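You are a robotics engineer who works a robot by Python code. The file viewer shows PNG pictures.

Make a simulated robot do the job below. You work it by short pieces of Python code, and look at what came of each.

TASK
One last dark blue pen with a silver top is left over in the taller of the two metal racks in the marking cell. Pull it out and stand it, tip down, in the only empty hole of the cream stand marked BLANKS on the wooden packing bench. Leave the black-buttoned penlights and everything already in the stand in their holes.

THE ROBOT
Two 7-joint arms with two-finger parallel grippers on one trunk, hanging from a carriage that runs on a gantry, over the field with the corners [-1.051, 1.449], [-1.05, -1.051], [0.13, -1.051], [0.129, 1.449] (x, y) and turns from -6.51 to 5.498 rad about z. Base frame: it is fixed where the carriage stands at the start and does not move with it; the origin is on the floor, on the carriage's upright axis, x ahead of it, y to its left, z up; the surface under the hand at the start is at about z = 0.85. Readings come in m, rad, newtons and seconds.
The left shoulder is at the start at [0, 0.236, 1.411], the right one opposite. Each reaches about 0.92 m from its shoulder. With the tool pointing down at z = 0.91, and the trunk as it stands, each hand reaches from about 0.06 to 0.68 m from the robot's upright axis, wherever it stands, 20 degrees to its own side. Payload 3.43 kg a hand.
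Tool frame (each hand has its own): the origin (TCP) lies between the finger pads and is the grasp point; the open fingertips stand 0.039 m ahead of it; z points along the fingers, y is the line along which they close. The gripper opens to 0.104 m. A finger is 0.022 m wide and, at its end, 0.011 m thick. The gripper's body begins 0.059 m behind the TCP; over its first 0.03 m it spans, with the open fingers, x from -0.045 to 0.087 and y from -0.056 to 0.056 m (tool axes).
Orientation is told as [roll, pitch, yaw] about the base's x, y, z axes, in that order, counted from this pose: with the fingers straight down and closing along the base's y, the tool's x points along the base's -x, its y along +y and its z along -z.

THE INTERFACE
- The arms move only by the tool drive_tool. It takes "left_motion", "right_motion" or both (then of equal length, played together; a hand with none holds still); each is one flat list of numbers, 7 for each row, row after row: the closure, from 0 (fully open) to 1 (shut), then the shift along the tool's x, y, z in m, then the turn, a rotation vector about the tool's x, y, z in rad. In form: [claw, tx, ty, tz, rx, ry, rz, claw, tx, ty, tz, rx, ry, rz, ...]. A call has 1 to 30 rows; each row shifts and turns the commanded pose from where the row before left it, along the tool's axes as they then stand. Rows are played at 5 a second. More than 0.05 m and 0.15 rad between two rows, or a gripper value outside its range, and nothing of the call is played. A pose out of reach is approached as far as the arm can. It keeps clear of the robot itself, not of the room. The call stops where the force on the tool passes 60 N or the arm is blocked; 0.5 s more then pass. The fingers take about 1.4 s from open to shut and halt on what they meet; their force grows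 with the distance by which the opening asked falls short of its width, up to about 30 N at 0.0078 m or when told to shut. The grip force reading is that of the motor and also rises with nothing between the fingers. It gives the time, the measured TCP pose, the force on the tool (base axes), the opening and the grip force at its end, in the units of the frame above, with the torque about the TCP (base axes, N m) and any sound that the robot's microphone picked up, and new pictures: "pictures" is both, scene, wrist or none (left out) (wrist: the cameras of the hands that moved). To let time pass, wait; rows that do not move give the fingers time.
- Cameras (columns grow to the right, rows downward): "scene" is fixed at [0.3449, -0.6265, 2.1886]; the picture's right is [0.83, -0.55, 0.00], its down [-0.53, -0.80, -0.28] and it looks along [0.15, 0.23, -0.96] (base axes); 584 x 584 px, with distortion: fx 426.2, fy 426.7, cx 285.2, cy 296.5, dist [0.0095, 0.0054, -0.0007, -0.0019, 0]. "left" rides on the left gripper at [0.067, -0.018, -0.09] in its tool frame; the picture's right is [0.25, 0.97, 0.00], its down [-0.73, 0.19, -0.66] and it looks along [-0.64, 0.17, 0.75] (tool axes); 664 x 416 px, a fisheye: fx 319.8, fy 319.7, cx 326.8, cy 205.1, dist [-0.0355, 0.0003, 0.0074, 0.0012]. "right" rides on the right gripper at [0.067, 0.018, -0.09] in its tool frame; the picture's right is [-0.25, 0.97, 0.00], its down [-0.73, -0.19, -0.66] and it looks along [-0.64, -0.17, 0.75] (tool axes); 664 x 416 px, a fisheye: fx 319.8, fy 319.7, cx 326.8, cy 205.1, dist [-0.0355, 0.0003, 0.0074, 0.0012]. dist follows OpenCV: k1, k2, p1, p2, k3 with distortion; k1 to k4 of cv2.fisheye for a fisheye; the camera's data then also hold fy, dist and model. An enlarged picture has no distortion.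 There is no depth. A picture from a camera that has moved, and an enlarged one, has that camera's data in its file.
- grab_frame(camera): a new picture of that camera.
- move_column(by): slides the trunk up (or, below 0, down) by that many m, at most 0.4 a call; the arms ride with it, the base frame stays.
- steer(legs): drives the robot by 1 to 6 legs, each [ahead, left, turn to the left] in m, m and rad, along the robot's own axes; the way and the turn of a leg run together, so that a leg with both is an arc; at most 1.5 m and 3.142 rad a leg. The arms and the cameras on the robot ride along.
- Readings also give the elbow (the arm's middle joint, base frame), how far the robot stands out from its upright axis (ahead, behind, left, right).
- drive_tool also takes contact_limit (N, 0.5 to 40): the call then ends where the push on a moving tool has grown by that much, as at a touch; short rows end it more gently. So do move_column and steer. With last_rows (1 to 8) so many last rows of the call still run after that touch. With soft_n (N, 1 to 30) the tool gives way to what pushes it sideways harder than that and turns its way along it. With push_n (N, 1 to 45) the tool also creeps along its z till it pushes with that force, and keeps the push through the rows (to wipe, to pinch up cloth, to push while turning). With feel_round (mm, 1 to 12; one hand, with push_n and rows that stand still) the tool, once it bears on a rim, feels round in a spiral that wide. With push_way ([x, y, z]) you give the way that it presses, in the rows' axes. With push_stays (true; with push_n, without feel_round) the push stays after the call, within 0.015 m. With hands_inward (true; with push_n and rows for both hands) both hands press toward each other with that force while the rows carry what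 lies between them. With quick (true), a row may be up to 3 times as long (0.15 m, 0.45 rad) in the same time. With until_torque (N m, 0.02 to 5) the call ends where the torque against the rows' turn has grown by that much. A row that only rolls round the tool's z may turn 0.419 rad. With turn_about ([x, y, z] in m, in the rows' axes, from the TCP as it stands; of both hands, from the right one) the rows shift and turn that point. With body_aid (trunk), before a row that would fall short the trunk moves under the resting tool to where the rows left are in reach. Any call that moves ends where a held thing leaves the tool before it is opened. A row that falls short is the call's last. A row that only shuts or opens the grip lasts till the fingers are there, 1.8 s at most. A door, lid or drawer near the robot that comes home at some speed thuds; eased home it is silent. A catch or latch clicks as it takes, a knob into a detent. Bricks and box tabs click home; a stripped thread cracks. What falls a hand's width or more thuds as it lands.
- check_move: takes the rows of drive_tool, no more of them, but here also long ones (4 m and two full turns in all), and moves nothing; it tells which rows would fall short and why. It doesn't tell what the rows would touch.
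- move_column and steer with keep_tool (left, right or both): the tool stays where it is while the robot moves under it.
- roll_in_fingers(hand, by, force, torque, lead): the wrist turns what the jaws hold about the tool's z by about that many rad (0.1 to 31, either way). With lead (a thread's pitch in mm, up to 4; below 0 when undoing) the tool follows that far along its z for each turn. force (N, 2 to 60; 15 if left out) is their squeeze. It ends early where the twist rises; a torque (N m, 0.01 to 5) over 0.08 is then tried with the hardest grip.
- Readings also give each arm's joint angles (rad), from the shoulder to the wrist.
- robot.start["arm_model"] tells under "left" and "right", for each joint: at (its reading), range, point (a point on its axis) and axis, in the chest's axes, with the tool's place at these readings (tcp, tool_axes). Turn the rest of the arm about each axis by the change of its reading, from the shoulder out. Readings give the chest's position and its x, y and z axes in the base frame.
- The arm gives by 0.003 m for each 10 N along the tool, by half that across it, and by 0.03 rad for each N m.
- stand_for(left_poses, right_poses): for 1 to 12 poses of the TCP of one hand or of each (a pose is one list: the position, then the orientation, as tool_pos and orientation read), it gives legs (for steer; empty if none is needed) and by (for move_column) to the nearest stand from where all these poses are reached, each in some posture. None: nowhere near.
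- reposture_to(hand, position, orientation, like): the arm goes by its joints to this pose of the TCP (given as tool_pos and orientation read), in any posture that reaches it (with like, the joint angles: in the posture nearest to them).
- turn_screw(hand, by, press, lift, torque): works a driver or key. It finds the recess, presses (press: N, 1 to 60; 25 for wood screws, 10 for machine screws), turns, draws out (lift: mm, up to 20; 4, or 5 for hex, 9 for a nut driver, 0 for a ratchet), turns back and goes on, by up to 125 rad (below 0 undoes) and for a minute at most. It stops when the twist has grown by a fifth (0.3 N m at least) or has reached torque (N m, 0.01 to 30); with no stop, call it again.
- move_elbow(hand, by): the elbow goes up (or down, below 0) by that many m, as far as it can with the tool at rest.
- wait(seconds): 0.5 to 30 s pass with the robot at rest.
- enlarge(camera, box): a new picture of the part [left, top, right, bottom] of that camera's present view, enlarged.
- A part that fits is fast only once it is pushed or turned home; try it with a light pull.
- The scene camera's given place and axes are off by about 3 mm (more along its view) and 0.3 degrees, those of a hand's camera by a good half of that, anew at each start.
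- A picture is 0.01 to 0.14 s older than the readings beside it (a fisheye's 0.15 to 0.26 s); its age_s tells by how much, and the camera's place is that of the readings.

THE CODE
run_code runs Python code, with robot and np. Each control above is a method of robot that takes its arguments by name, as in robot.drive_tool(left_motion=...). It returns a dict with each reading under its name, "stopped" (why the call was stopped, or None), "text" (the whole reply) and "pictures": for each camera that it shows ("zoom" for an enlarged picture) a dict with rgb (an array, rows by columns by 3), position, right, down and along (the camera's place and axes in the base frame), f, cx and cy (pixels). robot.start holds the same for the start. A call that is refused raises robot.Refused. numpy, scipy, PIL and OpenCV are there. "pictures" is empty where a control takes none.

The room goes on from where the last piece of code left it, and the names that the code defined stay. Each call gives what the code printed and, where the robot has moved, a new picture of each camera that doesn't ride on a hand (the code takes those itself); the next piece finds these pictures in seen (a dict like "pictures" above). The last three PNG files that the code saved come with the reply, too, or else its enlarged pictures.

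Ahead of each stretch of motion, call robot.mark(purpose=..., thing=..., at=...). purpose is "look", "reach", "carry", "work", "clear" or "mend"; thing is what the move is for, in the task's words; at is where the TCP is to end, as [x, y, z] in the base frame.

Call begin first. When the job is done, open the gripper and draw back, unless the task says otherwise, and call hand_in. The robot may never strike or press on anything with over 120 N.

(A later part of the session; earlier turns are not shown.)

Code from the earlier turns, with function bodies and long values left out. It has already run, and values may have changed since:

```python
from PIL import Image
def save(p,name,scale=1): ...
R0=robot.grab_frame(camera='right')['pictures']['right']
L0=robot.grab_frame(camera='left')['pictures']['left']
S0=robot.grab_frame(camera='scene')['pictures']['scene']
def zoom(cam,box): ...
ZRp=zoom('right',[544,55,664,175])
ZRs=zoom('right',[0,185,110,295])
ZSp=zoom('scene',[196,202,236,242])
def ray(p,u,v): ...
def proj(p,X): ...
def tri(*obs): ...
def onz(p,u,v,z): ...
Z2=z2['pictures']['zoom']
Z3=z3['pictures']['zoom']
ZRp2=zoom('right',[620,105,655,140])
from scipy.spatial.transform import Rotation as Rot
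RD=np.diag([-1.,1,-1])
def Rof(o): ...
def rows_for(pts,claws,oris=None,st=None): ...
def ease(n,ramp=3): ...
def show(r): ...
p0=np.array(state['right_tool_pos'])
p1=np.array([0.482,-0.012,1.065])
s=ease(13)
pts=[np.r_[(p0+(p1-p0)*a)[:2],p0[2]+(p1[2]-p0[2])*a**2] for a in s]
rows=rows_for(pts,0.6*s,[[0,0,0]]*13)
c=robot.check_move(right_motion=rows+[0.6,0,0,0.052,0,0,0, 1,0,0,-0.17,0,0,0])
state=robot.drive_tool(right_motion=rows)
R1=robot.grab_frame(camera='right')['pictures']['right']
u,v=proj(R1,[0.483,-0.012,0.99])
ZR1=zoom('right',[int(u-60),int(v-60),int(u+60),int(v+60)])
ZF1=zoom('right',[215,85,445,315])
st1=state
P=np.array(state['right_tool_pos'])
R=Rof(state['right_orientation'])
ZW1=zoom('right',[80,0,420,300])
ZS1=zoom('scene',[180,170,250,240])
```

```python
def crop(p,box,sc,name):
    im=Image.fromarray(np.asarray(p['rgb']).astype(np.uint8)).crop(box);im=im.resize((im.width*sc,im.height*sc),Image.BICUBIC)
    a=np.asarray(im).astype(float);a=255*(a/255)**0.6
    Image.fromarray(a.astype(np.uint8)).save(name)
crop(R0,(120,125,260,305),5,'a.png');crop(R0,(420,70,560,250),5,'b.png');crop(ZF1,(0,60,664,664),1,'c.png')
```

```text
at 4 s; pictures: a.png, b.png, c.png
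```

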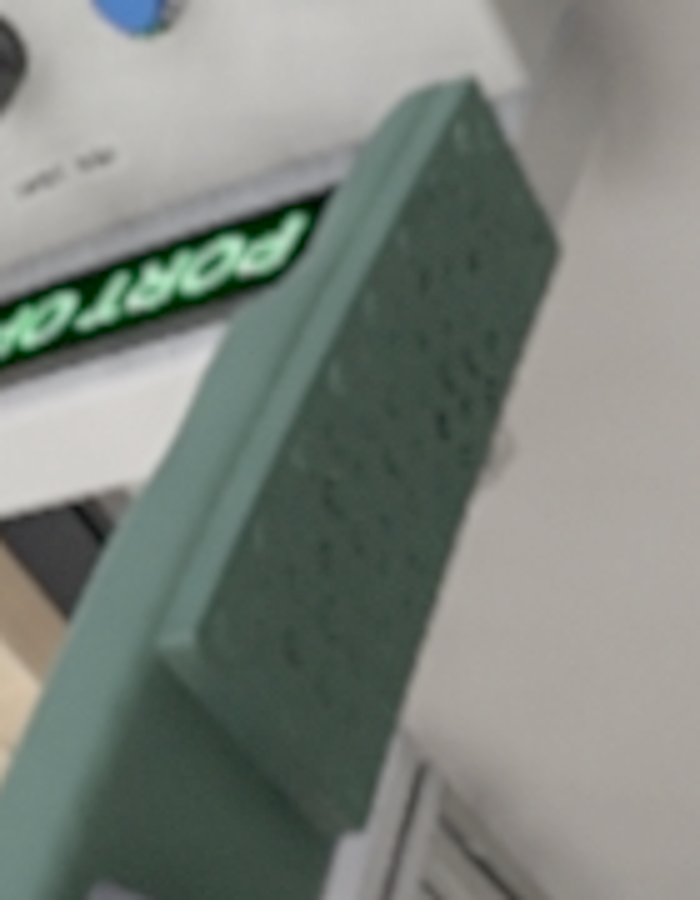

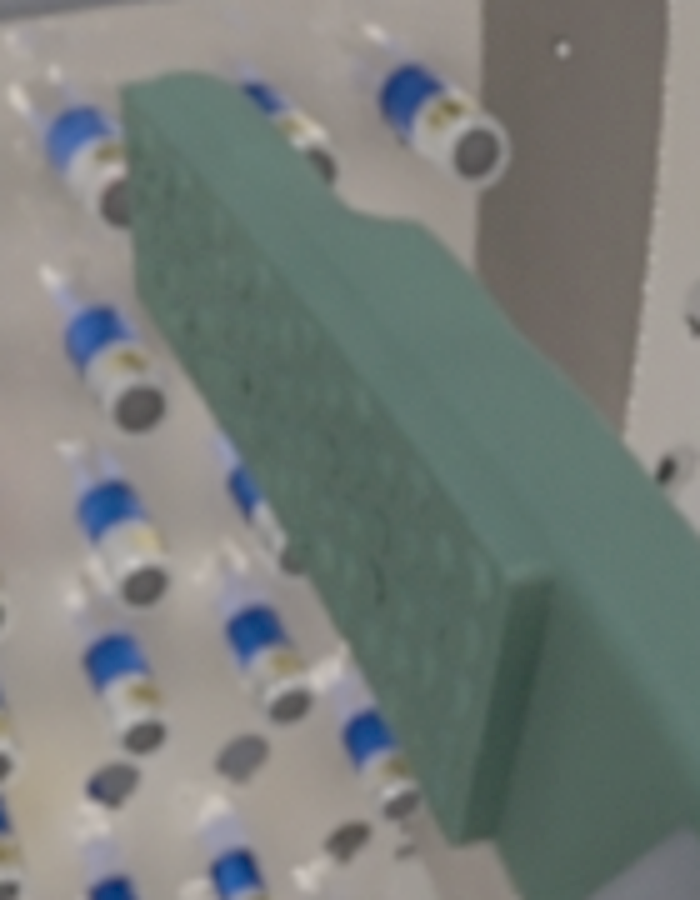

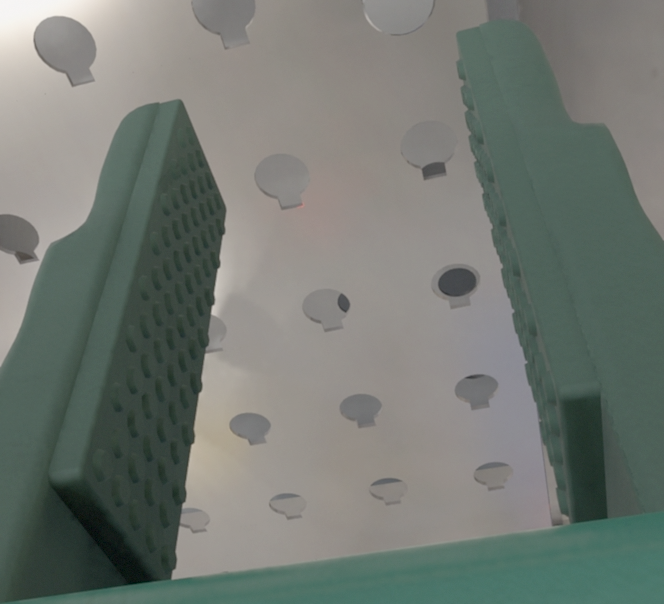

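```python
from scipy.optimize import least_squares
views={0:robot.start,1:st1}
obs=[] # (pic, view or 's', pointname, u, v, sigma_px)
def add(p,vw,name,u,v,s=1.5): obs.append((p,vw,name,u,v,s))
# rack holes (i along x, j along -y)
for (i,j),(u,v) in {(0,0):(147,294),(2,0):(319,193),(3,0):(403,143),(4,0):(487,94),(0,1):(189,357),(1,1):(276,306),(2,1):(361.5,254.5),(3,1):(446.5,204),(4,1):(530.5,154.5),(0,2):(231.5,421.5),(1,2):(318.5,369),(2,2):(405,317),(3,2):(490,266),(0,3):(275,486.5),(1,3):(362,433.5),(2,3):(449,381),(3,3):(534.5,329),(0,4):(319,552.5),(1,4):(406.5,499),(2,4):(493.5,445.5)}.items(): add(Z3,'s',('h',i,j),u,v)
for (i,j),(u,v) in {(0,0):(551,485),(0,1):(482,501),(0,2):(416,517),(0,3):(354.5,531.5),(0,4):(295,545),(1,1):(437,568),(1,2):(380,580),(1,3):(326,591),(1,4):(274,602),(2,0):(455,610),(2,1):(402,620),(2,2):(351,630)}.items(): add(ZRp,0,('h',i,j),u,v)
for (i,j),(u,v) in {(0,1):(247,102),(1,1):(59,380),(2,0):(132,557)}.items(): add(ZRp2,0,('h',i,j),u,v,3)
for (i,j),(u,v) in {(0,0):(528.5,178),(0,1):(431,211),(0,2):(340.5,239),(0,3):(257.5,265),(0,4):(181,288),(1,1):(470,327.5),(1,2):(393,347),(1,3):(320.5,366),(1,4):(254,383)}.items(): add(ZW1,1,('h',i,j),u,v)
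for (i,j),(u,v) in {(1,1):(223.5,64),(1,2):(64.5,105),(2,0):(428,205),(2,1):(282,237),(3,0):(455.5,342),(3,1):(326.5,367),(4,0):(476,448),(4,1):(360.5,468),(4,2):(250,486),(5,0):(493,533),(5,1):(388.5,549),(5,2):(287.5,564)}.items(): add(ZF1,1,('h',i,j),u,v)
add(ZR1,1,('h',1,1),123.5,341,2);add(ZR1,1,('h',2,0),499.5,598,2)
add(ZR1,1,'top',444.5,333,3);add(ZRp2,0,'top',457,365,3);add(ZSp,'s','top',276,255,3)
# fingers: ('f',sx,sy,tip?,opening)
c5=lambda b,x,y:(b[0]+x/5-0.5,b[1]+y/5-0.5)
for k,(x,y) in {(1,-1,1):(474,76),(-1,-1,1):(563,247),(1,-1,0):(195,645)}.items(): add(R0,0,('f',*k,0.1038),*c5((120,125),x,y),1.0)
for k,(x,y) in {(1,1,1):(121,88),(-1,1,1):(137,295),(1,1,0):(512,577)}.items(): add(R0,0,('f',*k,0.1038),*c5((420,70),x,y),1.0)
for k,(x,y) in {(1,-1,1):(181,158),(-1,-1,1):(227,270),(1,-1,0):(76,541),(1,1,1):(456,92),(1,1,0):(561,455)}.items(): add(ZF1,1,('f',*k,0.0402),x,y,2.5)
for n,a,b in [('hole',(234.5,169.5),(468,331)),('c1',(245,88),(540,349)),('c2',(84,206),(381,246)),('c3',(331,577),(143,301)),('c1l',(218,75),(594,293)),('c2l',(64,188),(458,187)),('p1',(341,285),(296,447)),('p2',(403,378),(237,458)),('l1',(195,251),(291,367)),('l2',(256,342),(228,381))]:
    add(Z2,'s',n,*a,2);add(ZRs,0,n,*b,2)
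free={'top':[0.485,0,0.986],'hole':[0.5256,-0.99,0.954],'c1':[0.556,-0.96,0.954],'c2':[0.446,-0.96,0.954],'c3':[0.446,-1.17,0.954],'c1l':[0.556,-0.96,0.9],'c2l':[0.446,-0.96,0.9],'p1':[0.525,-1.04,1.036],'p2':[0.525,-1.09,1.036],'l1':[0.475,-0.99,1.02],'l2':[0.475,-1.04,1.02]}
def solve(extra=None,verbose=True):
    par={'wc':(np.zeros(6),np.r_[[0.002]*3,[0.0035]*3]),'sc':(np.zeros(6),np.r_[0.003,0.003,0.006,[0.0055]*3]),
     'fin':(np.array([0.011,0.039,-0.02,0.001]),np.array([0.001,0.002,0.05,0.003])),
     'rack':(np.array([0.437,0,0.964,0.048,0.04,0]),np.ones(6))}
    for k in views: par[('v',k)]=(np.zeros(6),np.r_[[0.0007]*3,[0.002]*3])
    for k,v in free.items(): par[k]=(np.array(v,float),np.ones(len(v)))
    keys=list(par);idx={};n=0
    for k in keys: idx[k]=slice(n,n+len(par[k][0]));n+=len(par[k][0])
    x0=np.concatenate([par[k][0] for k in keys]);sg=np.concatenate([par[k][1] for k in keys])
    def unpack(x): return {k:x[idx[k]] for k in keys}
    def res(x):
        q=unpack(x);out=[(x-x0)/sg]
        for p,vw,name,u,v,s in obs:
            cam=fixcam(p,vw,q)
            if isinstance(name,tuple) and name[0]=='h':
                r=q['rack'];a,b=name[1]*r[3],-name[2]*r[4]
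                X=r[:3]+[a*np.cos(r[5])-b*np.sin(r[5]),a*np.sin(r[5])+b*np.cos(r[5]),0]
            elif isinstance(name,tuple) and name[0]=='f':
                f=q['fin'];P,R=truepose(vw,q)
                X=P+R@[name[1]*f[0],name[2]*(name[4]/2+f[3]),f[1] if name[3] else f[2]]
            else: X=q[name]
            out.append((proj(cam,X)-[u,v])/s)
        if extra: out.append(extra(q))
        return np.concatenate(out)
    r=least_squares(res,x0,x_scale=np.minimum(sg,0.003),loss='soft_l1',f_scale=2)
    cov=np.linalg.inv(r.jac.T@r.jac);sd=unpack(np.sqrt(np.diag(cov)));q=unpack(r.x)
    if verbose:
        for k in keys: print(k,q[k],'+-',sd[k])
        rr=r.fun[n:n+2*len(obs)].reshape(-1,2)
        print('rms',np.sqrt((rr**2).mean()),[(o[1],o[2],e.round(1)) for o,e in zip(obs,rr) if np.abs(e).max()>2])
    return q
def truepose(vw,q):
    st=views[vw];P=np.array(st['right_tool_pos']);R=Rof(st['right_orientation']);e=q.get(('v',vw),np.zeros(6))
    return P+e[:3],Rot.from_rotvec(e[3:]).as_matrix()@R
def fixcam(p,vw,q):
    c={k:v for k,v in p.items()}
    if vw=='s':
        e=q['sc'];M=Rot.from_rotvec(e[3:]).as_matrix();c['position']=p['position']+e[:3]
    else:
        st=views[vw];P=np.array(st['right_tool_pos']);R=Rof(st['right_orientation']);P2,R2=truepose(vw,q);e=q['wc']
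        c['position']=P2+R2@(R.T@(p['position']-P)+e[:3]);M=R2@Rot.from_rotvec(e[3:]).as_matrix()@R.T
    for k in('right','down','along'): c[k]=M@p[k]
    return c
q=solve()
```

```text
wc [ 0.0033  0.0008 -0.0019  0.0002 -0.0001 -0.0018] +- [0.0008 0.0004 0.0018 0.0019 0.0022 0.0023]
sc [-0.0022  0.0006  0.0074  0.0074  0.0065  0.0001] +- [0.0028 0.0028 0.005  0.0027 0.0024 0.0021]
fin [ 0.0093  0.0421 -0.0388  0.0043] +- [0.0004 0.0019 0.0019 0.0004]
rack [0.4323 0.0015 0.9665 0.0488 0.0399 0.0008] +- [0.001  0.0008 0.0021 0.0002 0.0001 0.0025]
('v', 0) [-0.0001  0.0002 -0.0001 -0.0004  0.0006  0.0009] +- [0.0006 0.0007 0.0007 0.0017 0.0019 0.0016]
('v', 1) [ 0.0002 -0.0002  0.0001 -0.     -0.0003  0.0004] +- [0.0007 0.0007 0.0006 0.0019 0.0018 0.0017]
top [0.481  0.0014 0.9881] +- [0.0011 0.0008 0.0022]
hole [ 0.5172 -0.9789  0.9615] +- [0.0023 0.0042 0.0037]
c1 [ 0.5473 -0.95    0.961 ] +- [0.0024 0.0041 0.0037]
c2 [ 0.4382 -0.9483  0.9622] +- [0.002  0.0041 0.0036]
c3 [ 0.4386 -1.1582  0.9611] +- [0.0024 0.0054 0.0038]
c1l [ 0.548  -0.9501  0.9072] +- [0.0025 0.0042 0.0041]
c2l [ 0.4382 -0.9493  0.9064] +- [0.0021 0.0042 0.004 ]
p1 [ 0.5171 -1.0271  1.0412] +- [0.0023 0.0043 0.0032]
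p2 [ 0.5165 -1.0759  1.0418] +- [0.0024 0.0047 0.0033]
l1 [ 0.4678 -0.9799  1.024 ] +- [0.0021 0.0041 0.0032]
l2 [ 0.4679 -1.0294  1.0248] +- [0.0022 0.0044 0.0033]
rms 3.508335052152232 [(0, ('f', 1, -1, 1, 0.1038), array([3.6, 7.9])), (0, ('f', -1, -1, 1, 0.1038), array([0.3, 2.3])), (0, ('f', 1, -1, 0, 0.1038), array([-0.2, 26.8])), (0, ('f', 1, 1, 1, 0.1038), array([0.8, 9.1])), (0, ('f', 1, 1, 0, 0.1038), array([ 7.9, 32.1])), (1, ('f', 1, -1, 1, 0.0402), array([-0.8, -2.9])), (1, ('f', -1, -1, 1, 0.0402), array([ -5.2, -13.4])), (1, ('f', 1, -1, 0, 0.0402), array([ 0.5, -5.8])), (1, ('f', 1, 1, 1, 0.0402), array([-1. , -3.1])), (1, ('f', 1, 1, 0, 0.0402), array([-1.4, -3.6]))]
at 4 s; pictures: none, as the robot has not moved
```

```python
obs_all=list(obs)
fobs=[o for o in obs_all if isinstance(o[2],tuple) and o[2][0]=='f']
obs[:]=[o for o in obs_all if not(isinstance(o[2],tuple) and o[2][0]=='f')]
q=solve()
# fingers in tool frame using nominal camera: intersect rays with plane y=+-(opening/2+g)
for g in (0,0.001,0.002,0.003):
  print('g',g)
  for p,vw,name,u,v,s in fobs:
    st=views[vw];P=np.array(st['right_tool_pos']);R=Rof(st['right_orientation'])
    o,d=ray(p,u,v);o=R.T@(o-P);d=R.T@d
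    y=name[2]*(name[4]/2+g)
    X=o+d*(y-o[1])/d[1]
    X2=o+d*(name[1]*0.011-o[0])/d[0]
    print(name,X, X2 if g==0 else '', o if g==0 else '')
```

```text
wc [-0.0005 -0.0003  0.0006  0.0006 -0.     -0.0025] +- [0.0019 0.0019 0.002  0.0021 0.0022 0.0024]
sc [-0.0012  0.0006  0.0056  0.0063  0.0041  0.0005] +- [0.0027 0.0028 0.0048 0.0028 0.0026 0.0022]
fin [ 0.011  0.039 -0.02   0.001] +- [0.001 0.002 0.05  0.003]
rack [0.436  0.0004 0.9639 0.0488 0.0399 0.0015] +- [0.0021 0.0021 0.0023 0.0002 0.0001 0.0026]
('v', 0) [-0.0001  0.0002 -0.0001 -0.0003  0.0004  0.0004] +- [0.0006 0.0007 0.0007 0.0018 0.0019 0.0016]
('v', 1) [ 0.0002 -0.0002  0.      0.0001 -0.0004  0.0004] +- [0.0007 0.0007 0.0007 0.0019 0.0018 0.0017]
top [0.4848 0.0003 0.9855] +- [0.0021 0.0021 0.0023]
hole [ 0.5215 -0.9807  0.9589] +- [0.0029 0.0046 0.0038]
c1 [ 0.5516 -0.9518  0.9584] +- [0.003  0.0044 0.0038]
c2 [ 0.4423 -0.95    0.9596] +- [0.0027 0.0044 0.0037]
c3 [ 0.4428 -1.1604  0.9585] +- [0.003  0.0057 0.0039]
c1l [ 0.5524 -0.952   0.9045] +- [0.0031 0.0046 0.0042]
c2l [ 0.4425 -0.9511  0.9038] +- [0.0028 0.0046 0.0041]
p1 [ 0.5212 -1.0289  1.0386] +- [0.0029 0.0047 0.0033]
p2 [ 0.5207 -1.0779  1.0392] +- [0.0029 0.005  0.0034]
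l1 [ 0.4719 -0.9817  1.0215] +- [0.0027 0.0044 0.0033]
l2 [ 0.472  -1.0312  1.0222] +- [0.0028 0.0047 0.0034]
rms 0.2486638701438858 []
g 0
('f', 1, -1, 1, 0.1038) [ 0.0149 -0.0519  0.0348] [ 0.011  -0.0569  0.044 ] [ 0.0677  0.0154 -0.0891]
('f', -1, -1, 1, 0.1038) [-0.0058 -0.0519  0.0353] [-0.011  -0.0567  0.0441] [ 0.0677  0.0154 -0.0891]
('f', 1, -1, 0, 0.1038) [ 0.0145 -0.0519 -0.0333] [ 0.011  -0.0564 -0.0295] [ 0.0677  0.0154 -0.0891]
('f', 1, 1, 1, 0.1038) [0.0154 0.0519 0.0328] [0.011  0.055  0.0432] [ 0.0677  0.0154 -0.0891]
('f', -1, 1, 1, 0.1038) [-0.0049  0.0519  0.033 ] [-0.011   0.055   0.0432] [ 0.0677  0.0154 -0.0891]
('f', 1, 1, 0, 0.1038) [ 0.016   0.0519 -0.0347] [ 0.011   0.0554 -0.0294] [ 0.0677  0.0154 -0.0891]
('f', 1, -1, 1, 0.0402) [ 0.0127 -0.0201  0.0271] [ 0.011  -0.0212  0.0306] [ 0.0674  0.0167 -0.0892]
('f', -1, -1, 1, 0.0402) [-0.0093 -0.0201  0.027 ] [-0.011  -0.0209  0.0296] [ 0.0674  0.0167 -0.0892]
('f', 1, -1, 0, 0.0402) [ 0.0133 -0.0201 -0.0447] [ 0.011  -0.0216 -0.0428] [ 0.0674  0.0167 -0.0892]
('f', 1, 1, 1, 0.0402) [ 0.0365  0.0201 -0.0237] [0.011  0.0229 0.0303] [ 0.0674  0.0167 -0.0892]
('f', 1, 1, 0, 0.0402) [ 0.0366  0.0201 -0.0635] [ 0.011   0.0229 -0.0422] [ 0.0674  0.0167 -0.0892]
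g 0.001
('f', 1, -1, 1, 0.1038) [ 0.0141 -0.0529  0.0366]  
('f', -1, -1, 1, 0.1038) [-0.0069 -0.0529  0.0371]  
('f', 1, -1, 0, 0.1038) [ 0.0137 -0.0529 -0.0324]  
('f', 1, 1, 1, 0.1038) [0.014  0.0529 0.0362]  
('f', -1, 1, 1, 0.1038) [-0.0069  0.0529  0.0363]  
('f', 1, 1, 0, 0.1038) [ 0.0146  0.0529 -0.0332]  
('f', 1, -1, 1, 0.0402) [ 0.0112 -0.0211  0.0302]  
('f', -1, -1, 1, 0.0402) [-0.0114 -0.0211  0.0302]  
('f', 1, -1, 0, 0.0402) [ 0.0118 -0.0211 -0.0435]  
('f', 1, 1, 1, 0.0402) [ 0.0274  0.0211 -0.0045]  
('f', 1, 1, 0, 0.0402) [ 0.0276  0.0211 -0.056 ]  
g 0.002
('f', 1, -1, 1, 0.1038) [ 0.0133 -0.0539  0.0385]  
('f', -1, -1, 1, 0.1038) [-0.008  -0.0539  0.039 ]  
('f', 1, -1, 0, 0.1038) [ 0.013  -0.0539 -0.0316]  
('f', 1, 1, 1, 0.1038) [0.0126 0.0539 0.0395]  
('f', -1, 1, 1, 0.1038) [-0.0089  0.0539  0.0397]  
('f', 1, 1, 0, 0.1038) [ 0.0132  0.0539 -0.0317]  
('f', 1, -1, 1, 0.0402) [ 0.0097 -0.0221  0.0334]  
('f', -1, -1, 1, 0.0402) [-0.0134 -0.0221  0.0333]  
('f', 1, -1, 0, 0.0402) [ 0.0103 -0.0221 -0.0422]  
('f', 1, 1, 1, 0.0402) [0.0184 0.0221 0.0147]  
('f', 1, 1, 0, 0.0402) [ 0.0186  0.0221 -0.0485]  
g 0.003
('f', 1, -1, 1, 0.1038) [ 0.0126 -0.0549  0.0403]  
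('f', -1, -1, 1, 0.1038) [-0.009  -0.0549  0.0408]  
('f', 1, -1, 0, 0.1038) [ 0.0122 -0.0549 -0.0308]  
('f', 1, 1, 1, 0.1038) [0.0111 0.0549 0.0429]  
('f', -1, 1, 1, 0.1038) [-0.0109  0.0549  0.043 ]  
('f', 1, 1, 0, 0.1038) [ 0.0118  0.0549 -0.0302]  
('f', 1, -1, 1, 0.0402) [ 0.0082 -0.0231  0.0366]  
('f', -1, -1, 1, 0.0402) [-0.0155 -0.0231  0.0365]  
('f', 1, -1, 0, 0.0402) [ 0.0089 -0.0231 -0.041 ]  
('f', 1, 1, 1, 0.0402) [0.0093 0.0231 0.0339]  
('f', 1, 1, 0, 0.0402) [ 0.0095  0.0231 -0.041 ]
at 4 s; pictures: none, as the robot has not moved
```

```python
def toolcam(p,vw,e):
    st=views[vw];R=Rof(st['right_orientation'])
    c=dict(p);M=Rot.from_rotvec(e[3:]).as_matrix()
    c['position']=np.array([0.067,0.018,-0.09])+e[:3]
    for k in('right','down','along'): c[k]=M@CAMAX[k]
    return c
CAMAX={k:np.mean([Rof(views[v]['right_orientation']).T@p[k] for v,p in((0,R0),(1,R1))],axis=0) for k in('right','down','along')}
print(CAMAX,[{k:Rof(views[v]['right_orientation']).T@p[k] for k in CAMAX} for v,p in((0,R0),(1,R1))])
def fitf(fobs):
    ops=sorted({o[2][4] for o in fobs},reverse=True)
    def res(x):
        e=x[:6];w,L,g=x[6:9];zs=dict(zip(ops,np.r_[0.039,x[9:9+len(ops)-1]]));do=dict(zip(ops,x[8+len(ops):]))
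        out=[e/np.r_[[0.002]*3,[0.0035]*3],x[8+len(ops):]/0.0003]
        for p,vw,n,u,v,s in fobs:
            X=[n[1]*w,n[2]*((n[4]+do[n[4]])/2+g),zs[n[4]]-(0 if n[3] else L)]
            out.append((proj(toolcam(p,vw,e),X)-[u,v])/s)
        return np.concatenate(out)
    r=least_squares(res,np.r_[np.zeros(6),0.011,0.07,0.002,[0.03]*(len(ops)-1),[0]*len(ops)],x_scale=0.001)
    sd=np.sqrt(np.diag(np.linalg.inv(r.jac.T@r.jac)))
    print('cam',r.x[:6],sd[:6]);print('w,L,g',r.x[6:9]);print(ops,'tip z',r.x[9:],sd[9:]);print(r.fun.round(1))
    return r.x
xf=fitf(fobs)
```

```text
{'right': array([-0.2525,  0.9676, -0.0001]), 'down': array([-0.7293, -0.1904, -0.6572]), 'along': array([-0.6359, -0.1659,  0.7537])} [{'right': array([-0.2524,  0.9677,  0.0001]), 'down': array([-0.7293, -0.1903, -0.6573]), 'along': array([-0.636 , -0.166 ,  0.7536])}, {'right': array([-0.2526,  0.9676, -0.0002]), 'down': array([-0.7294, -0.1905, -0.6571]), 'along': array([-0.6359, -0.1658,  0.7538])}]
cam [-0.0022 -0.0025  0.0018  0.0004  0.0009  0.0008] [0.0006 0.0003 0.001  0.002  0.003  0.0024]
w,L,g [0.0107 0.0702 0.0014]
[0.1038, 0.0402] tip z [ 0.0269  0.0001 -0.0001] [0.0003 0.0003 0.0003]
[-1.1 -1.3  0.9  0.1  0.3  0.2  0.5 -0.5  0.7 -0.1  0.6  0.8 -0.3  0.
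 -0.2 -0.7  0.  -0.1 -0.5  0.3 -0.8  0.4 -0.9 -0.4  0.4 -1.1  0.1 -0.3
  0.4  1.1]
at 4 s; pictures: none, as the robot has not moved
```

```python
p0=np.array(state['right_tool_pos']);p1=np.array([0.4868,0.0,0.993])
zs=[0.04,0.14,0.29,0.46,0.62,0.76,0.87,0.95,1.0];xs=[0.2,0.55,0.85,1,1,1,1,1,1]
pts=[np.r_[(p0+(p1-p0)*a)[:2],p0[2]+(p1[2]-p0[2])*b] for a,b in zip(xs,zs)]
rows=rows_for(pts,[0.66,0.72]+[0.76]*7,[[0,0,0]]*9)
robot.mark(purpose='reach',thing='dark blue pen with a silver top',at=list(map(float,p1)))
state=robot.drive_tool(right_motion=rows);show(state)
st2=state;views[2]=st2
R2=robot.grab_frame(camera='right')['pictures']['right'];print(R2['position'])
ZF2=zoom('right',[215,85,445,315]);save(ZF2,'zf2.png')
ZR2=zoom('right',[280,105,390,215]);save(ZR2,'zr2.png')
ZS2=zoom('scene',[190,190,240,240]);save(ZS2,'zs2.png')
```

```text
stopped None
clock 5.9
right_tool_pos [0.4856, 0.0019, 0.9946]
right_orientation [0.002, 0.005, -0.005]
right_force [-1.1, -0.1, 0.5]
right_moment [-0.01, 0.02, 0.02]
right_opening 0.0251
right_gripper_force 0.1
right_joint angles [-0.454, 0.112, 0.747, 0.909, 2.363, 2.211, 2.817]
right_elbow [0.1495, -0.1643, 1.1709]
left_tool_pos [0.6209, 0.3948, 1.168]
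robot x, y, heading [0.0029, -0.003, 0.002]
chest position [-0.0012, -0.001, 1.4098]
[0.4186 0.0191 1.0839]
at 6 s; pictures: scene, zf2.png, zr2.png, zs2.png
```

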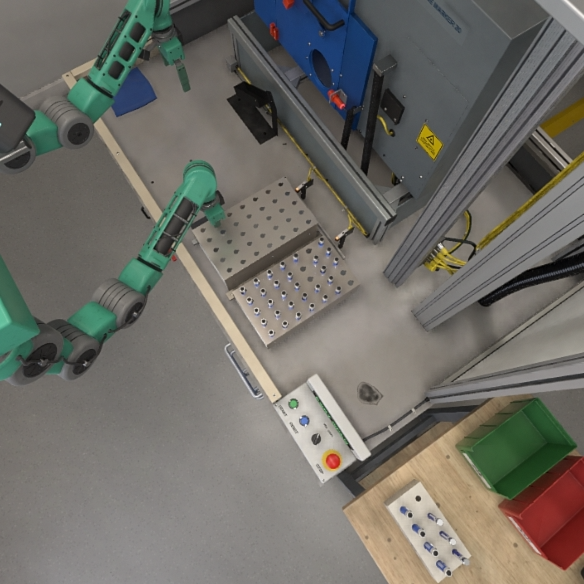

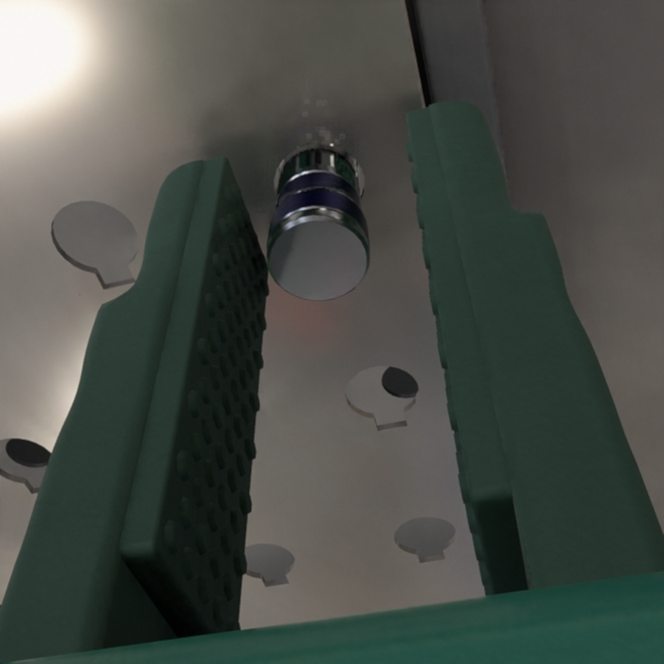

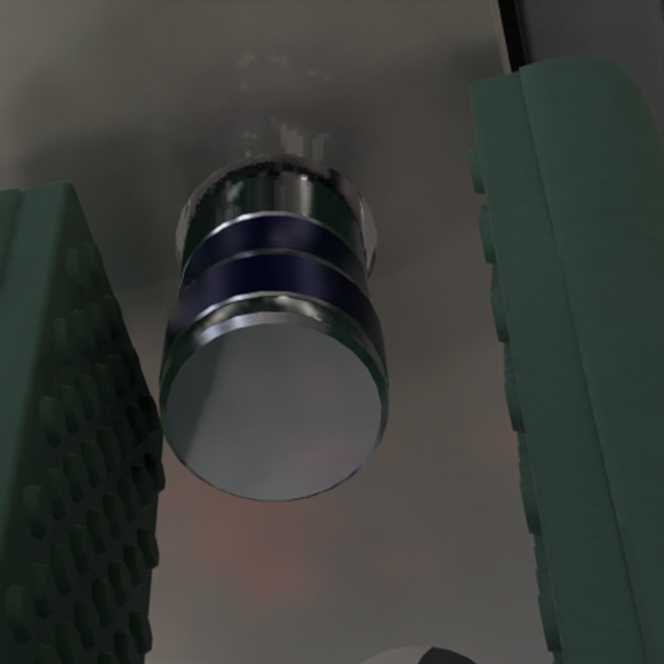

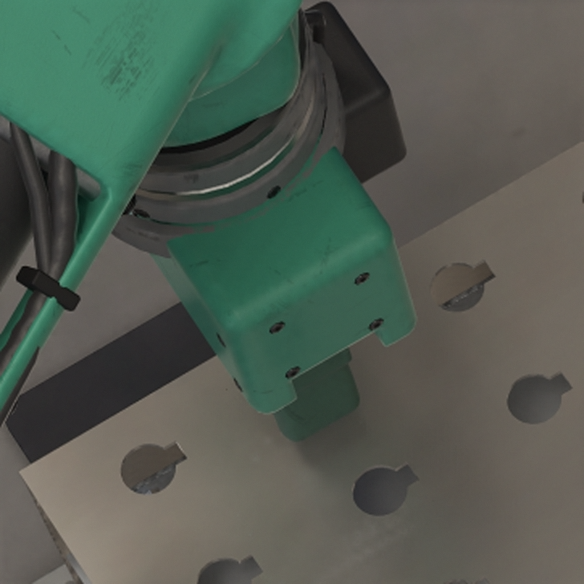

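```python
fobs+= [(ZF2,2,('f',1,-1,1,0.0251),227,157,2.5),(ZF2,2,('f',-1,-1,1,0.0251),269,269,4),(ZF2,2,('f',1,-1,0,0.0251),151,555,3),(ZF2,2,('f',1,1,1,0.0251),407,112,2.5),(ZF2,2,('f',1,1,0,0.0251),471,502,3)]
xf=fitf(fobs)
add(ZF2,2,('h',1,1),95,237);add(ZF2,2,('h',2,0),382,393);add(ZF2,2,('h',3,0),424.5,535.5);add(ZF2,2,('h',2,1),22,460,3)
add(ZR2,2,'top',274,411,3)
def ex(q):
    # tie the mount error to the finger fit
    rep=np.mean([Rof(views[v]['right_orientation']).T@(p['position']-np.array(views[v]['right_tool_pos'])) for v,p in((0,R0),(1,R1),(2,R2))],axis=0)
    return (rep+q['wc'][:3]-(np.array([0.067,0.018,-0.09])+xf[:3]))/0.0004
for v,p in((0,R0),(1,R1),(2,R2)): print(Rof(views[v]['right_orientation']).T@(p['position']-np.array(views[v]['right_tool_pos'])))
q=solve(ex)
# express in the tool frame through the camera frame
cb=fixcam(ZF2,2,q);ct=toolcam(ZF2,2,xf[:6])
def totool(X,cb,ct):
    d=np.array(X)-cb['position'];return ct['position']+sum((d@cb[k])*ct[k] for k in('right','down','along'))
r=q['rack'];print('top in tool',totool(q['top'],cb,ct),'hole in tool',totool(r[:3]+[r[3],r[3]*r[5],0],cb,ct))
print('cap dia',np.linalg.norm(onz(fixcam(ZR2,2,q),160,400,q['top'][2]-0.001)-onz(fixcam(ZR2,2,q),388,400,q['top'][2]-0.001)))
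```

```text
cam [-0.0025 -0.0025  0.0022  0.001   0.0014  0.0011] [0.0006 0.0003 0.0009 0.0018 0.0029 0.0024]
w,L,g [0.0107 0.0701 0.0012]
[0.1038, 0.0402, 0.0251] tip z [ 0.0269  0.024   0.0001 -0.     -0.0001] [0.0003 0.0003 0.0003 0.0002 0.0003]
[-1.2 -1.3  1.1  0.3  0.4  0.3  0.5 -0.1 -0.4  0.9 -0.2  0.8  0.7 -0.3
  0.  -0.1 -0.7  0.1 -0.1 -0.4  0.3 -0.5  0.3 -0.7 -0.4  0.5 -1.1  0.1
 -0.3  0.2  1.2 -0.8 -0.1 -0.4  0.2  0.1 -0.4 -0.4  0.3  0.5  0.2]
[ 0.0677  0.0154 -0.0891]
[ 0.0674  0.0167 -0.0892]
[ 0.0675  0.017  -0.0889]
wc [-0.0029 -0.0009  0.0012  0.0002  0.0001 -0.0027] +- [0.0004 0.0004 0.0004 0.0021 0.0021 0.0023]
sc [-0.0005  0.0004  0.0058  0.0058  0.0028  0.0003] +- [0.0026 0.0027 0.0046 0.0026 0.0023 0.002 ]
fin [ 0.011  0.039 -0.02   0.001] +- [0.001 0.002 0.05  0.003]
rack [0.4385 0.0003 0.9629 0.0488 0.0399 0.0015] +- [0.0007 0.0008 0.0009 0.0002 0.0001 0.0025]
('v', 0) [-0.0002  0.0001 -0.0002 -0.0006  0.0005  0.0002] +- [0.0006 0.0007 0.0007 0.0018 0.0019 0.0015]
('v', 1) [ 0.0002  0.0002 -0.0001  0.0003 -0.0003  0.0002] +- [0.0005 0.0005 0.0006 0.0018 0.0017 0.0016]
('v', 2) [ 0.     -0.0003  0.0003  0.0002 -0.0002  0.0004] +- [0.0005 0.0005 0.0006 0.002  0.0019 0.0018]
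top [0.4873 0.0002 0.9844] +- [0.0008 0.0007 0.0009]
hole [ 0.524  -0.9819  0.9578] +- [0.0023 0.004  0.003 ]
c1 [ 0.5542 -0.953   0.9573] +- [0.0023 0.0039 0.0031]
c2 [ 0.4448 -0.9511  0.9586] +- [0.002  0.0039 0.0029]
c3 [ 0.4452 -1.1618  0.9574] +- [0.0024 0.0052 0.0031]
c1l [ 0.555  -0.9532  0.9033] +- [0.0024 0.004  0.0035]
c2l [ 0.4449 -0.9523  0.9027] +- [0.0021 0.0041 0.0034]
p1 [ 0.5237 -1.0301  1.0376] +- [0.0023 0.0041 0.0025]
p2 [ 0.5232 -1.0792  1.0382] +- [0.0023 0.0044 0.0026]
l1 [ 0.4743 -0.9828  1.0205] +- [0.0021 0.0039 0.0025]
l2 [ 0.4744 -1.0325  1.0212] +- [0.0022 0.0042 0.0026]
rms 4.45650891323128 [(2, ('h', 2, 1), array([ 57.4, -10.4]))]
top in tool [-0.0017 -0.0025  0.0103] hole in tool [-0.0018 -0.0025  0.0319]
cap dia 0.014859899258139866
at 6 s; pictures: none, as the robot has not moved
```

```python
obs[:]=[o for o in obs if not(o[1]==2 and o[2]==('h',2,1))]
robot.mark(purpose='reach',thing='dark blue pen with a silver top',at=[0.4873,0.0,0.987])
rv=Rot.from_matrix(Rof([0.002,0.0035,-0.0045]).T@Rof([0,0,0])).as_rotvec()
rows=[0.76,-0.0016,-0.0023,0.003,*map(float,rv), 0.80,0,0,0.003,0,0,0, 1,0,0,0.0013,0,0,0, 1,0,0,0,0,0,0, 1,0,0,0,0,0,0]
state=robot.drive_tool(right_motion=rows);show(state)
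st3=state;views[3]=st3
ZF3=zoom('right',[215,85,445,315]);save(ZF3,'zf3.png')
ZR3=zoom('right',[280,105,390,215]);save(ZR3,'zr3.png')
```

```text
stopped None
clock 7.0
right_tool_pos [0.4878, -0.0011, 0.989]
right_orientation [0.001, 0.0, -0.001]
right_force [-0.3, 0.0, 2.0]
right_moment [0.01, 0.03, 0.01]
right_opening 0.0154
right_gripper_force 28.0
right_joint angles [-0.447, 0.112, 0.735, 0.909, 2.374, 2.19, 2.82]
right_elbow [0.1462, -0.1643, 1.1732]
left_tool_pos [0.6209, 0.3947, 1.1679]
robot x, y, heading [0.0029, -0.003, 0.002]
chest position [-0.0012, -0.001, 1.4099]
at 7 s; pictures: scene, zf3.png, zr3.png
```

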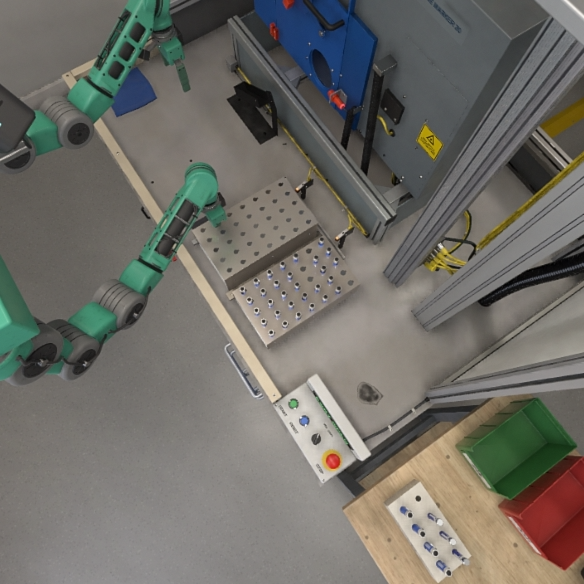

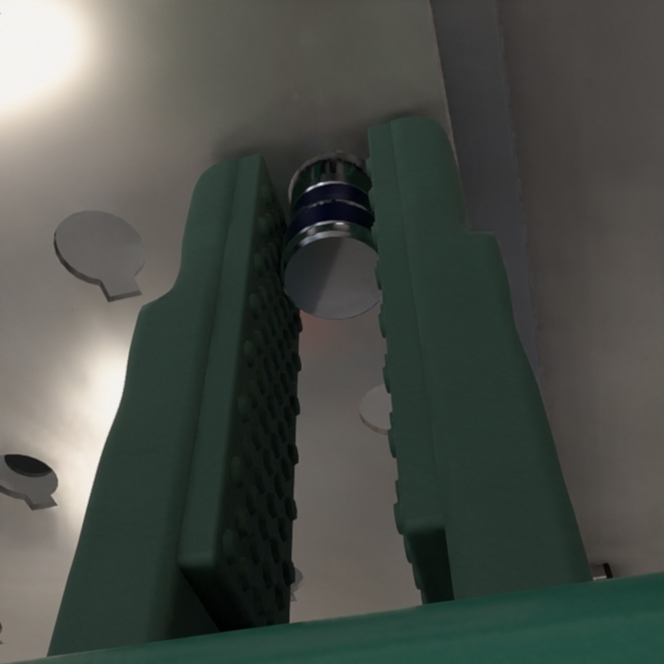

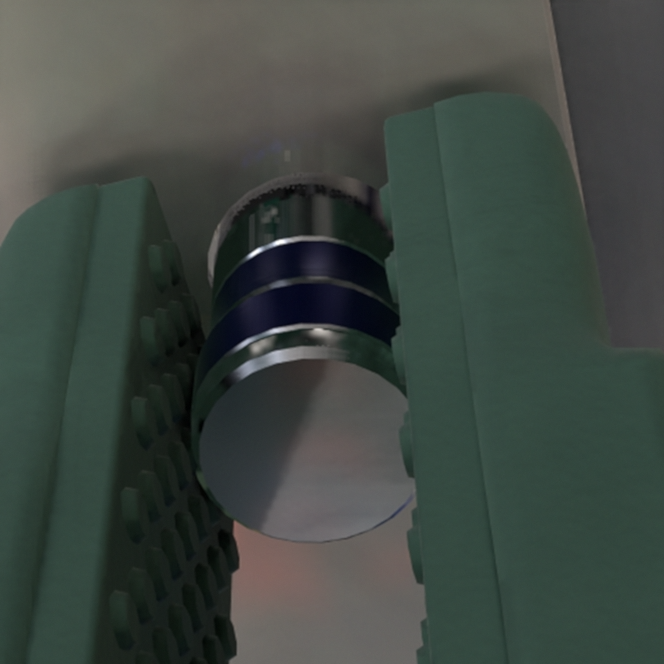

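```python
robot.mark(purpose='work',thing='dark blue pen with a silver top',at=[0.4878,-0.001,1.124])
rows=[]
for d in np.diff(np.r_[0,ease(14)])*0.135: rows+=[1,0,0,-float(d),0,0,0]
state=robot.drive_tool(right_motion=rows,contact_limit=12);show(state)
st4=state;views[4]=st4
R4=robot.grab_frame(camera='right')['pictures']['right'];print(R4['position'])
ZR4=zoom('right',[280,60,400,200]);save(ZR4,'zr4.png')
ZS4=zoom('scene',[175,160,255,240]);save(ZS4,'zs4.png')
L4=robot.grab_frame(camera='left')['pictures']['left'];save(L4,'l4.png',1.5)
```

```text
stopped None
clock 13.0
right_tool_pos [0.489, -0.0031, 1.1213]
right_orientation [0.001, 0.0, -0.003]
right_force [-0.3, -0.1, -0.5]
right_moment [0.02, 0.03, -0.03]
right_opening 0.0154
right_gripper_force 29.4
right_joint angles [-0.445, 0.106, 1.051, 0.819, 2.075, 2.604, 2.52]
right_elbow [0.1634, -0.1579, 1.2205]
left_tool_pos [0.6209, 0.3948, 1.1679]
robot x, y, heading [0.0029, -0.003, 0.002]
chest position [0.0003, -0.0004, 1.4132]
[0.4211 0.0161 1.2124]
at 13 s; pictures: scene, zr4.png, zs4.png, l4.png
```

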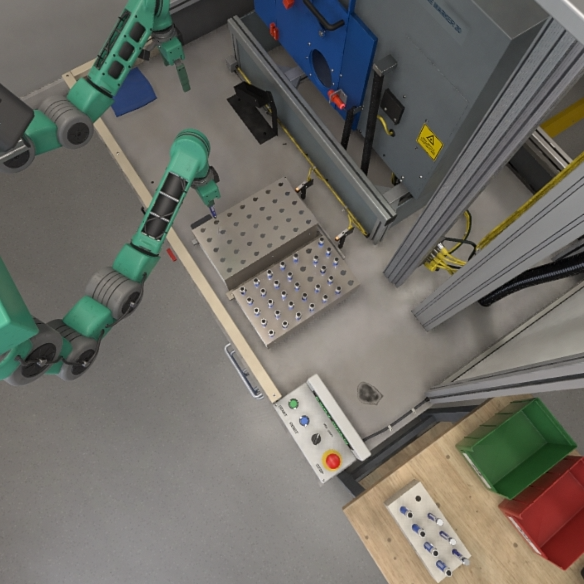

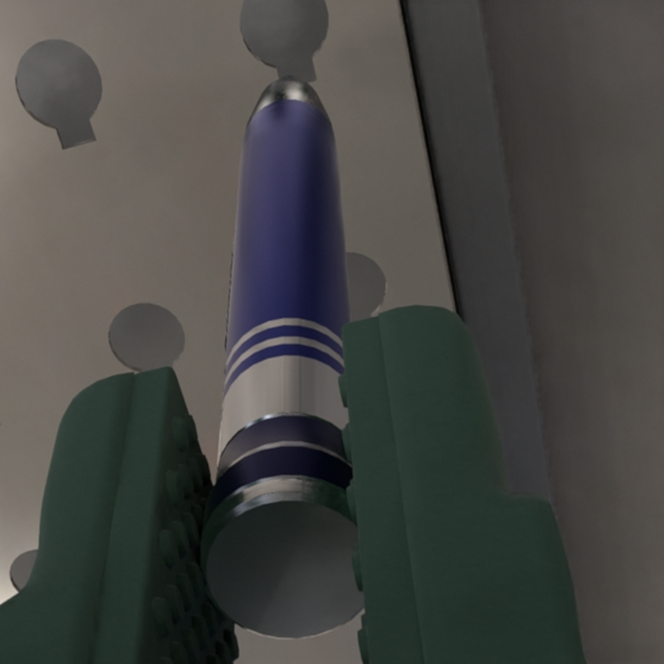

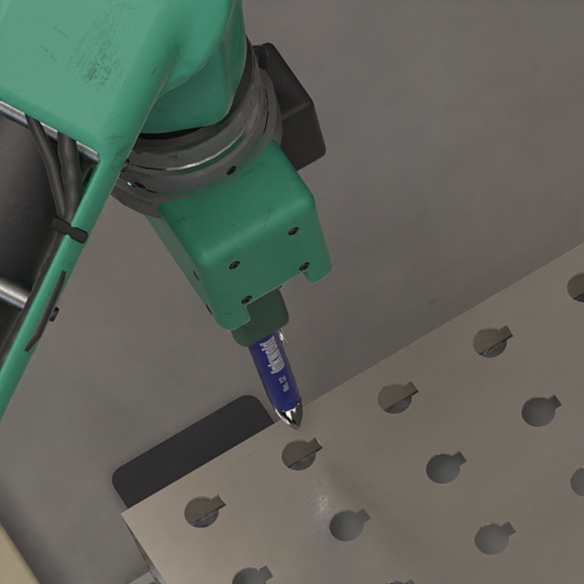

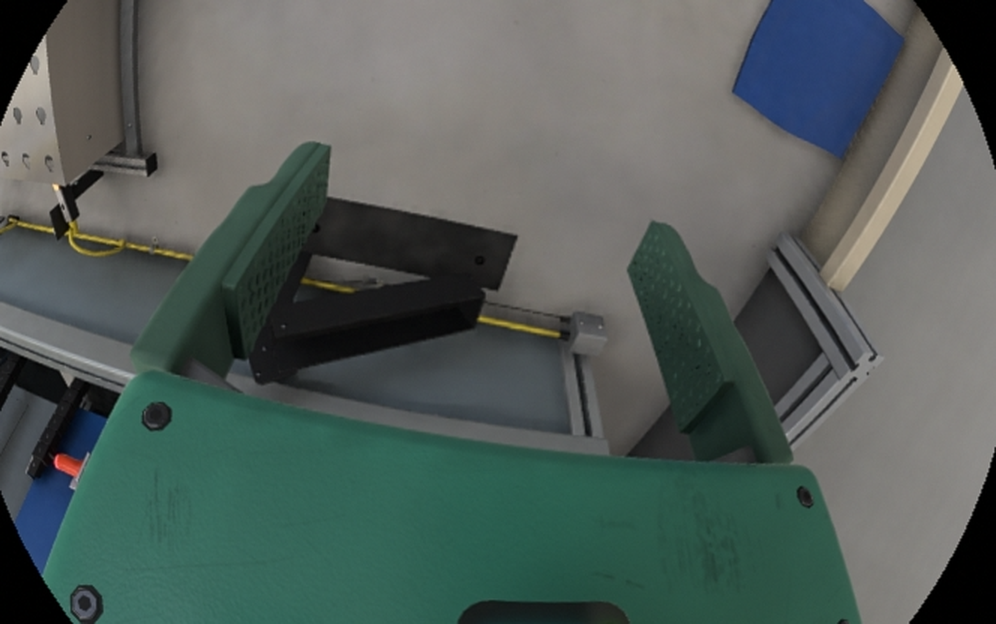

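```python
fs=lambda p:fixcam(p,'s',q)
print('display',tri((fs(S0),722/2,921/2),(fixcam(ZRs,0,q),533,247)),tri((fs(S0),741/2,910/2),(fixcam(ZRs,0,q),562,284)))
print('red knob',tri((fs(S0),335,97),(L0,60/1.5,461/1.5)))
print('bracket top',tri((fs(S0),270,94),(L0,262/1.5,378/1.5)))
print('tip',tri((fs(ZS4),295,426),(fixcam(ZR4,4,q),288,88)))
print('hole',onz(fs(ZS4),299.5,456,0.9629),onz(fixcam(ZR4,4,q),284,18,0.9629))
p0=np.array(state['right_tool_pos']);p1=np.array([0.524,-0.38,1.175])
s=ease(13)
h=[min(1,a) for a in np.sin(np.linspace(0.22,np.pi/2,7))]+[1]*6
pts=[np.r_[(p0+(p1-p0)*a)[:2],p0[2]+(p1[2]-p0[2])*b] for a,b in zip(s,h)]
rows=rows_for(pts,[1]*13)
print(robot.check_move(right_motion=rows+[1,0,0,0.135,0,0,0])['text'])
```

```text
display (array([ 0.4517, -0.8183,  0.9852]), [np.float64(0.0010386019035838541), np.float64(0.0010386019035839255)]) (array([ 0.4787, -0.8211,  0.9899]), [np.float64(0.0007385998963659824), np.float64(0.0007385998963660335)])
red knob (array([0.9632, 0.0576, 1.137 ]), [np.float64(0.009724015396289653), np.float64(0.009724015396289828)])
bracket top (array([0.8674, 0.2674, 1.0276]), [np.float64(0.001241209521819554), np.float64(0.0012412095218194104)])
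tip (array([0.4911, 0.001 , 0.9871]), [np.float64(0.001011632671702996), np.float64(0.0010116326717029694)])
hole [ 0.4874 -0.0002  0.9629] [0.4883 0.0018 0.9629]
every row is in reach
at 13 s; pictures: scene
```

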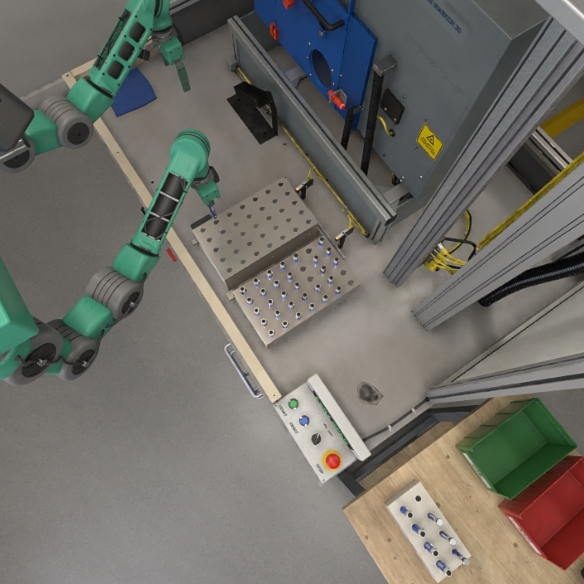

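```python
robot.mark(purpose='carry',thing='dark blue pen with a silver top',at=[0.524,-0.975,1.175])
state=robot.drive_tool(right_motion=rows);show(state)
if state['stopped'] is None and state['right_tool_pos'][2]>1.165 and state['right_opening']>0.012:
    st5=state;views[5]=st5
    R5=robot.grab_frame(camera='right')['pictures']['right']
    state=robot.steer(legs=[[0,-0.595,0]]);show(state)
    st6=state;views[6]=st6
    R6=robot.grab_frame(camera='right')['pictures']['right'];print(R6['position']);save(R6,'r6.png',1.5)
    ZR6=zoom('right',[270,30,400,200]);save(ZR6,'zr6.png')
    ZS6=zoom('scene',[380,464,500,584]);save(ZS6,'zs6.png')
```

```text
stopped None
clock 16.0
right_tool_pos [0.5233, -0.3783, 1.1766]
right_orientation [0.001, 0.0, -0.001]
right_force [-0.2, 1.2, -1.7]
right_moment [0.01, 0.0, -0.01]
right_opening 0.0154
right_gripper_force 29.7
right_joint angles [0.265, 0.11, 1.393, 0.468, 2.08, 2.597, 1.815]
right_elbow [0.1749, -0.2856, 1.2787]
left_tool_pos [0.6207, 0.3948, 1.1676]
robot x, y, heading [0.0029, -0.003, 0.002]
chest position [0.0004, 0.0007, 1.4128]
stopped None
clock 19.6
right_tool_pos [0.517, -0.9967, 1.1762]
right_orientation [0.002, 0.001, -0.013]
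right_force [-0.1, -0.4, 0.3]
right_moment [0.01, 0.01, 0.0]
right_opening 0.0154
right_gripper_force 29.8
right_joint angles [0.265, 0.112, 1.391, 0.469, 2.082, 2.597, 1.817]
right_elbow [0.169, -0.8997, 1.2794]
left_tool_pos [0.6221, -0.2251, 1.1667]
robot x, y, heading [-0.0033, -0.6142, -0.01]
chest position [-0.0041, -0.6122, 1.4136]
[ 0.45   -0.9773  1.2652]
at 20 s; pictures: scene, r6.png, zr6.png, zs6.png
```

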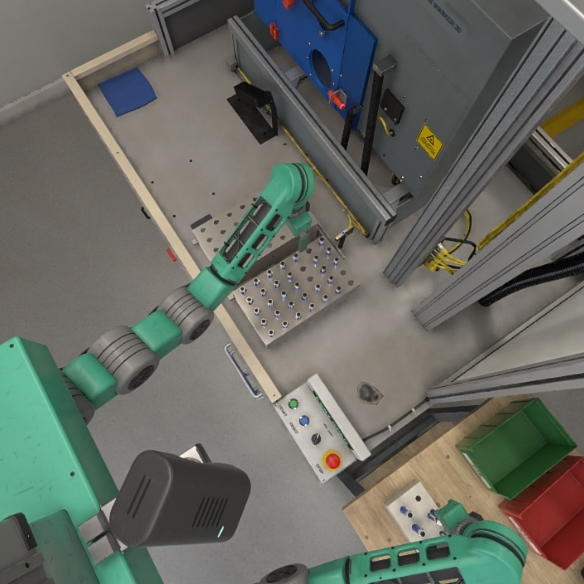

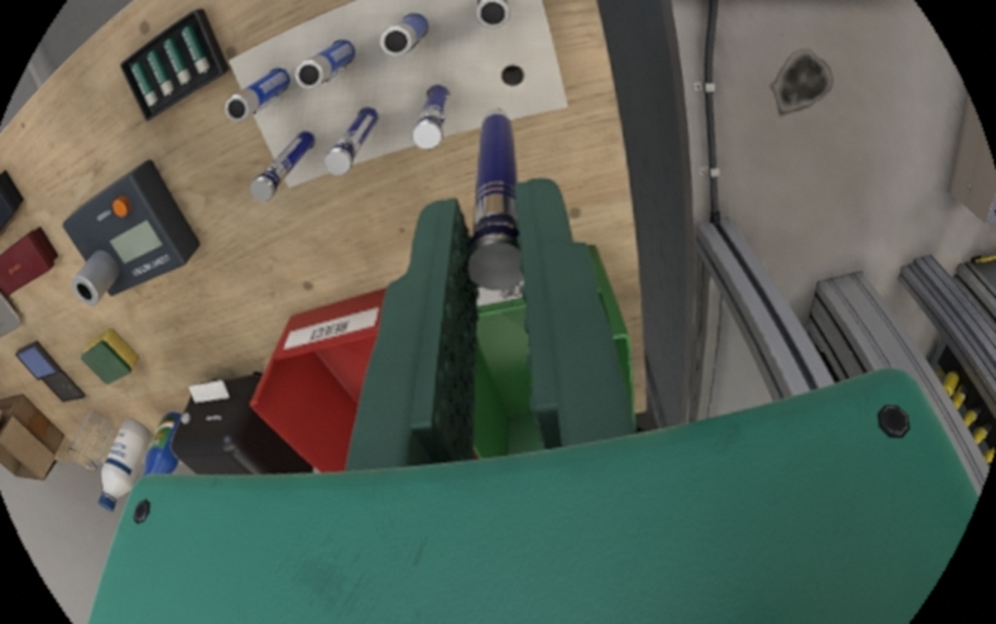

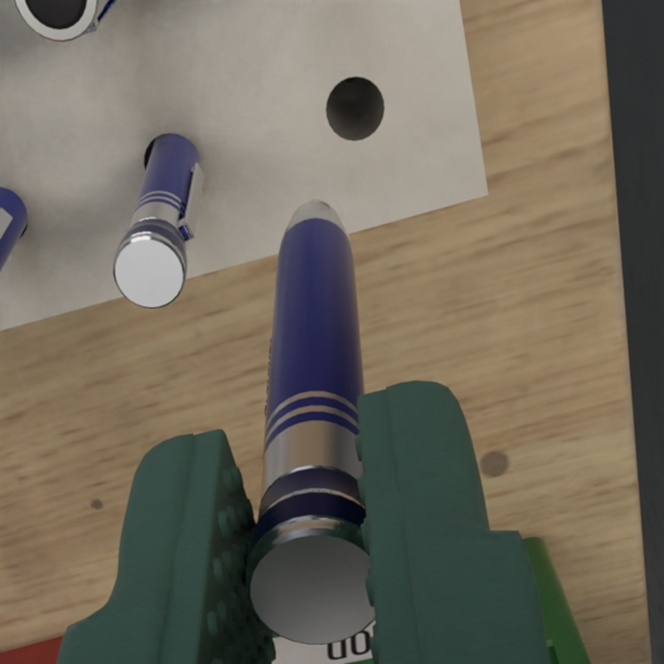

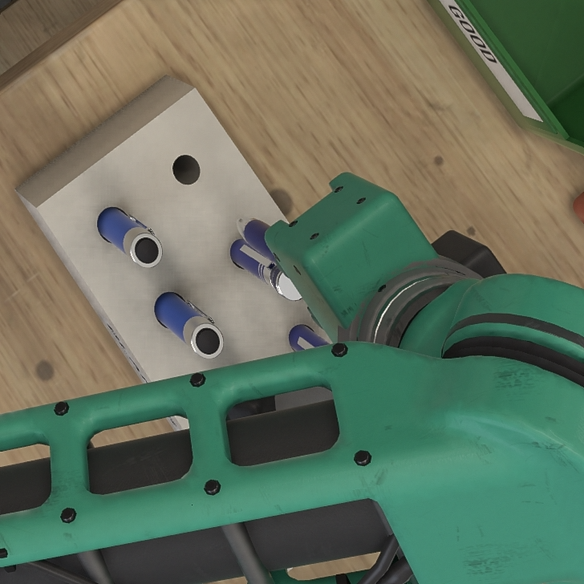

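```python
ZS6b=zoom('scene',[405,485,455,535]);save(ZS6b,'a.png')
ZR6b=zoom('right',[305,35,365,95]);save(ZR6b,'b.png')
ZR6c=zoom('right',[140,0,390,150]);save(ZR6c,'c.png')
```

```text
at 20 s; pictures: a.png, b.png, c.png
```

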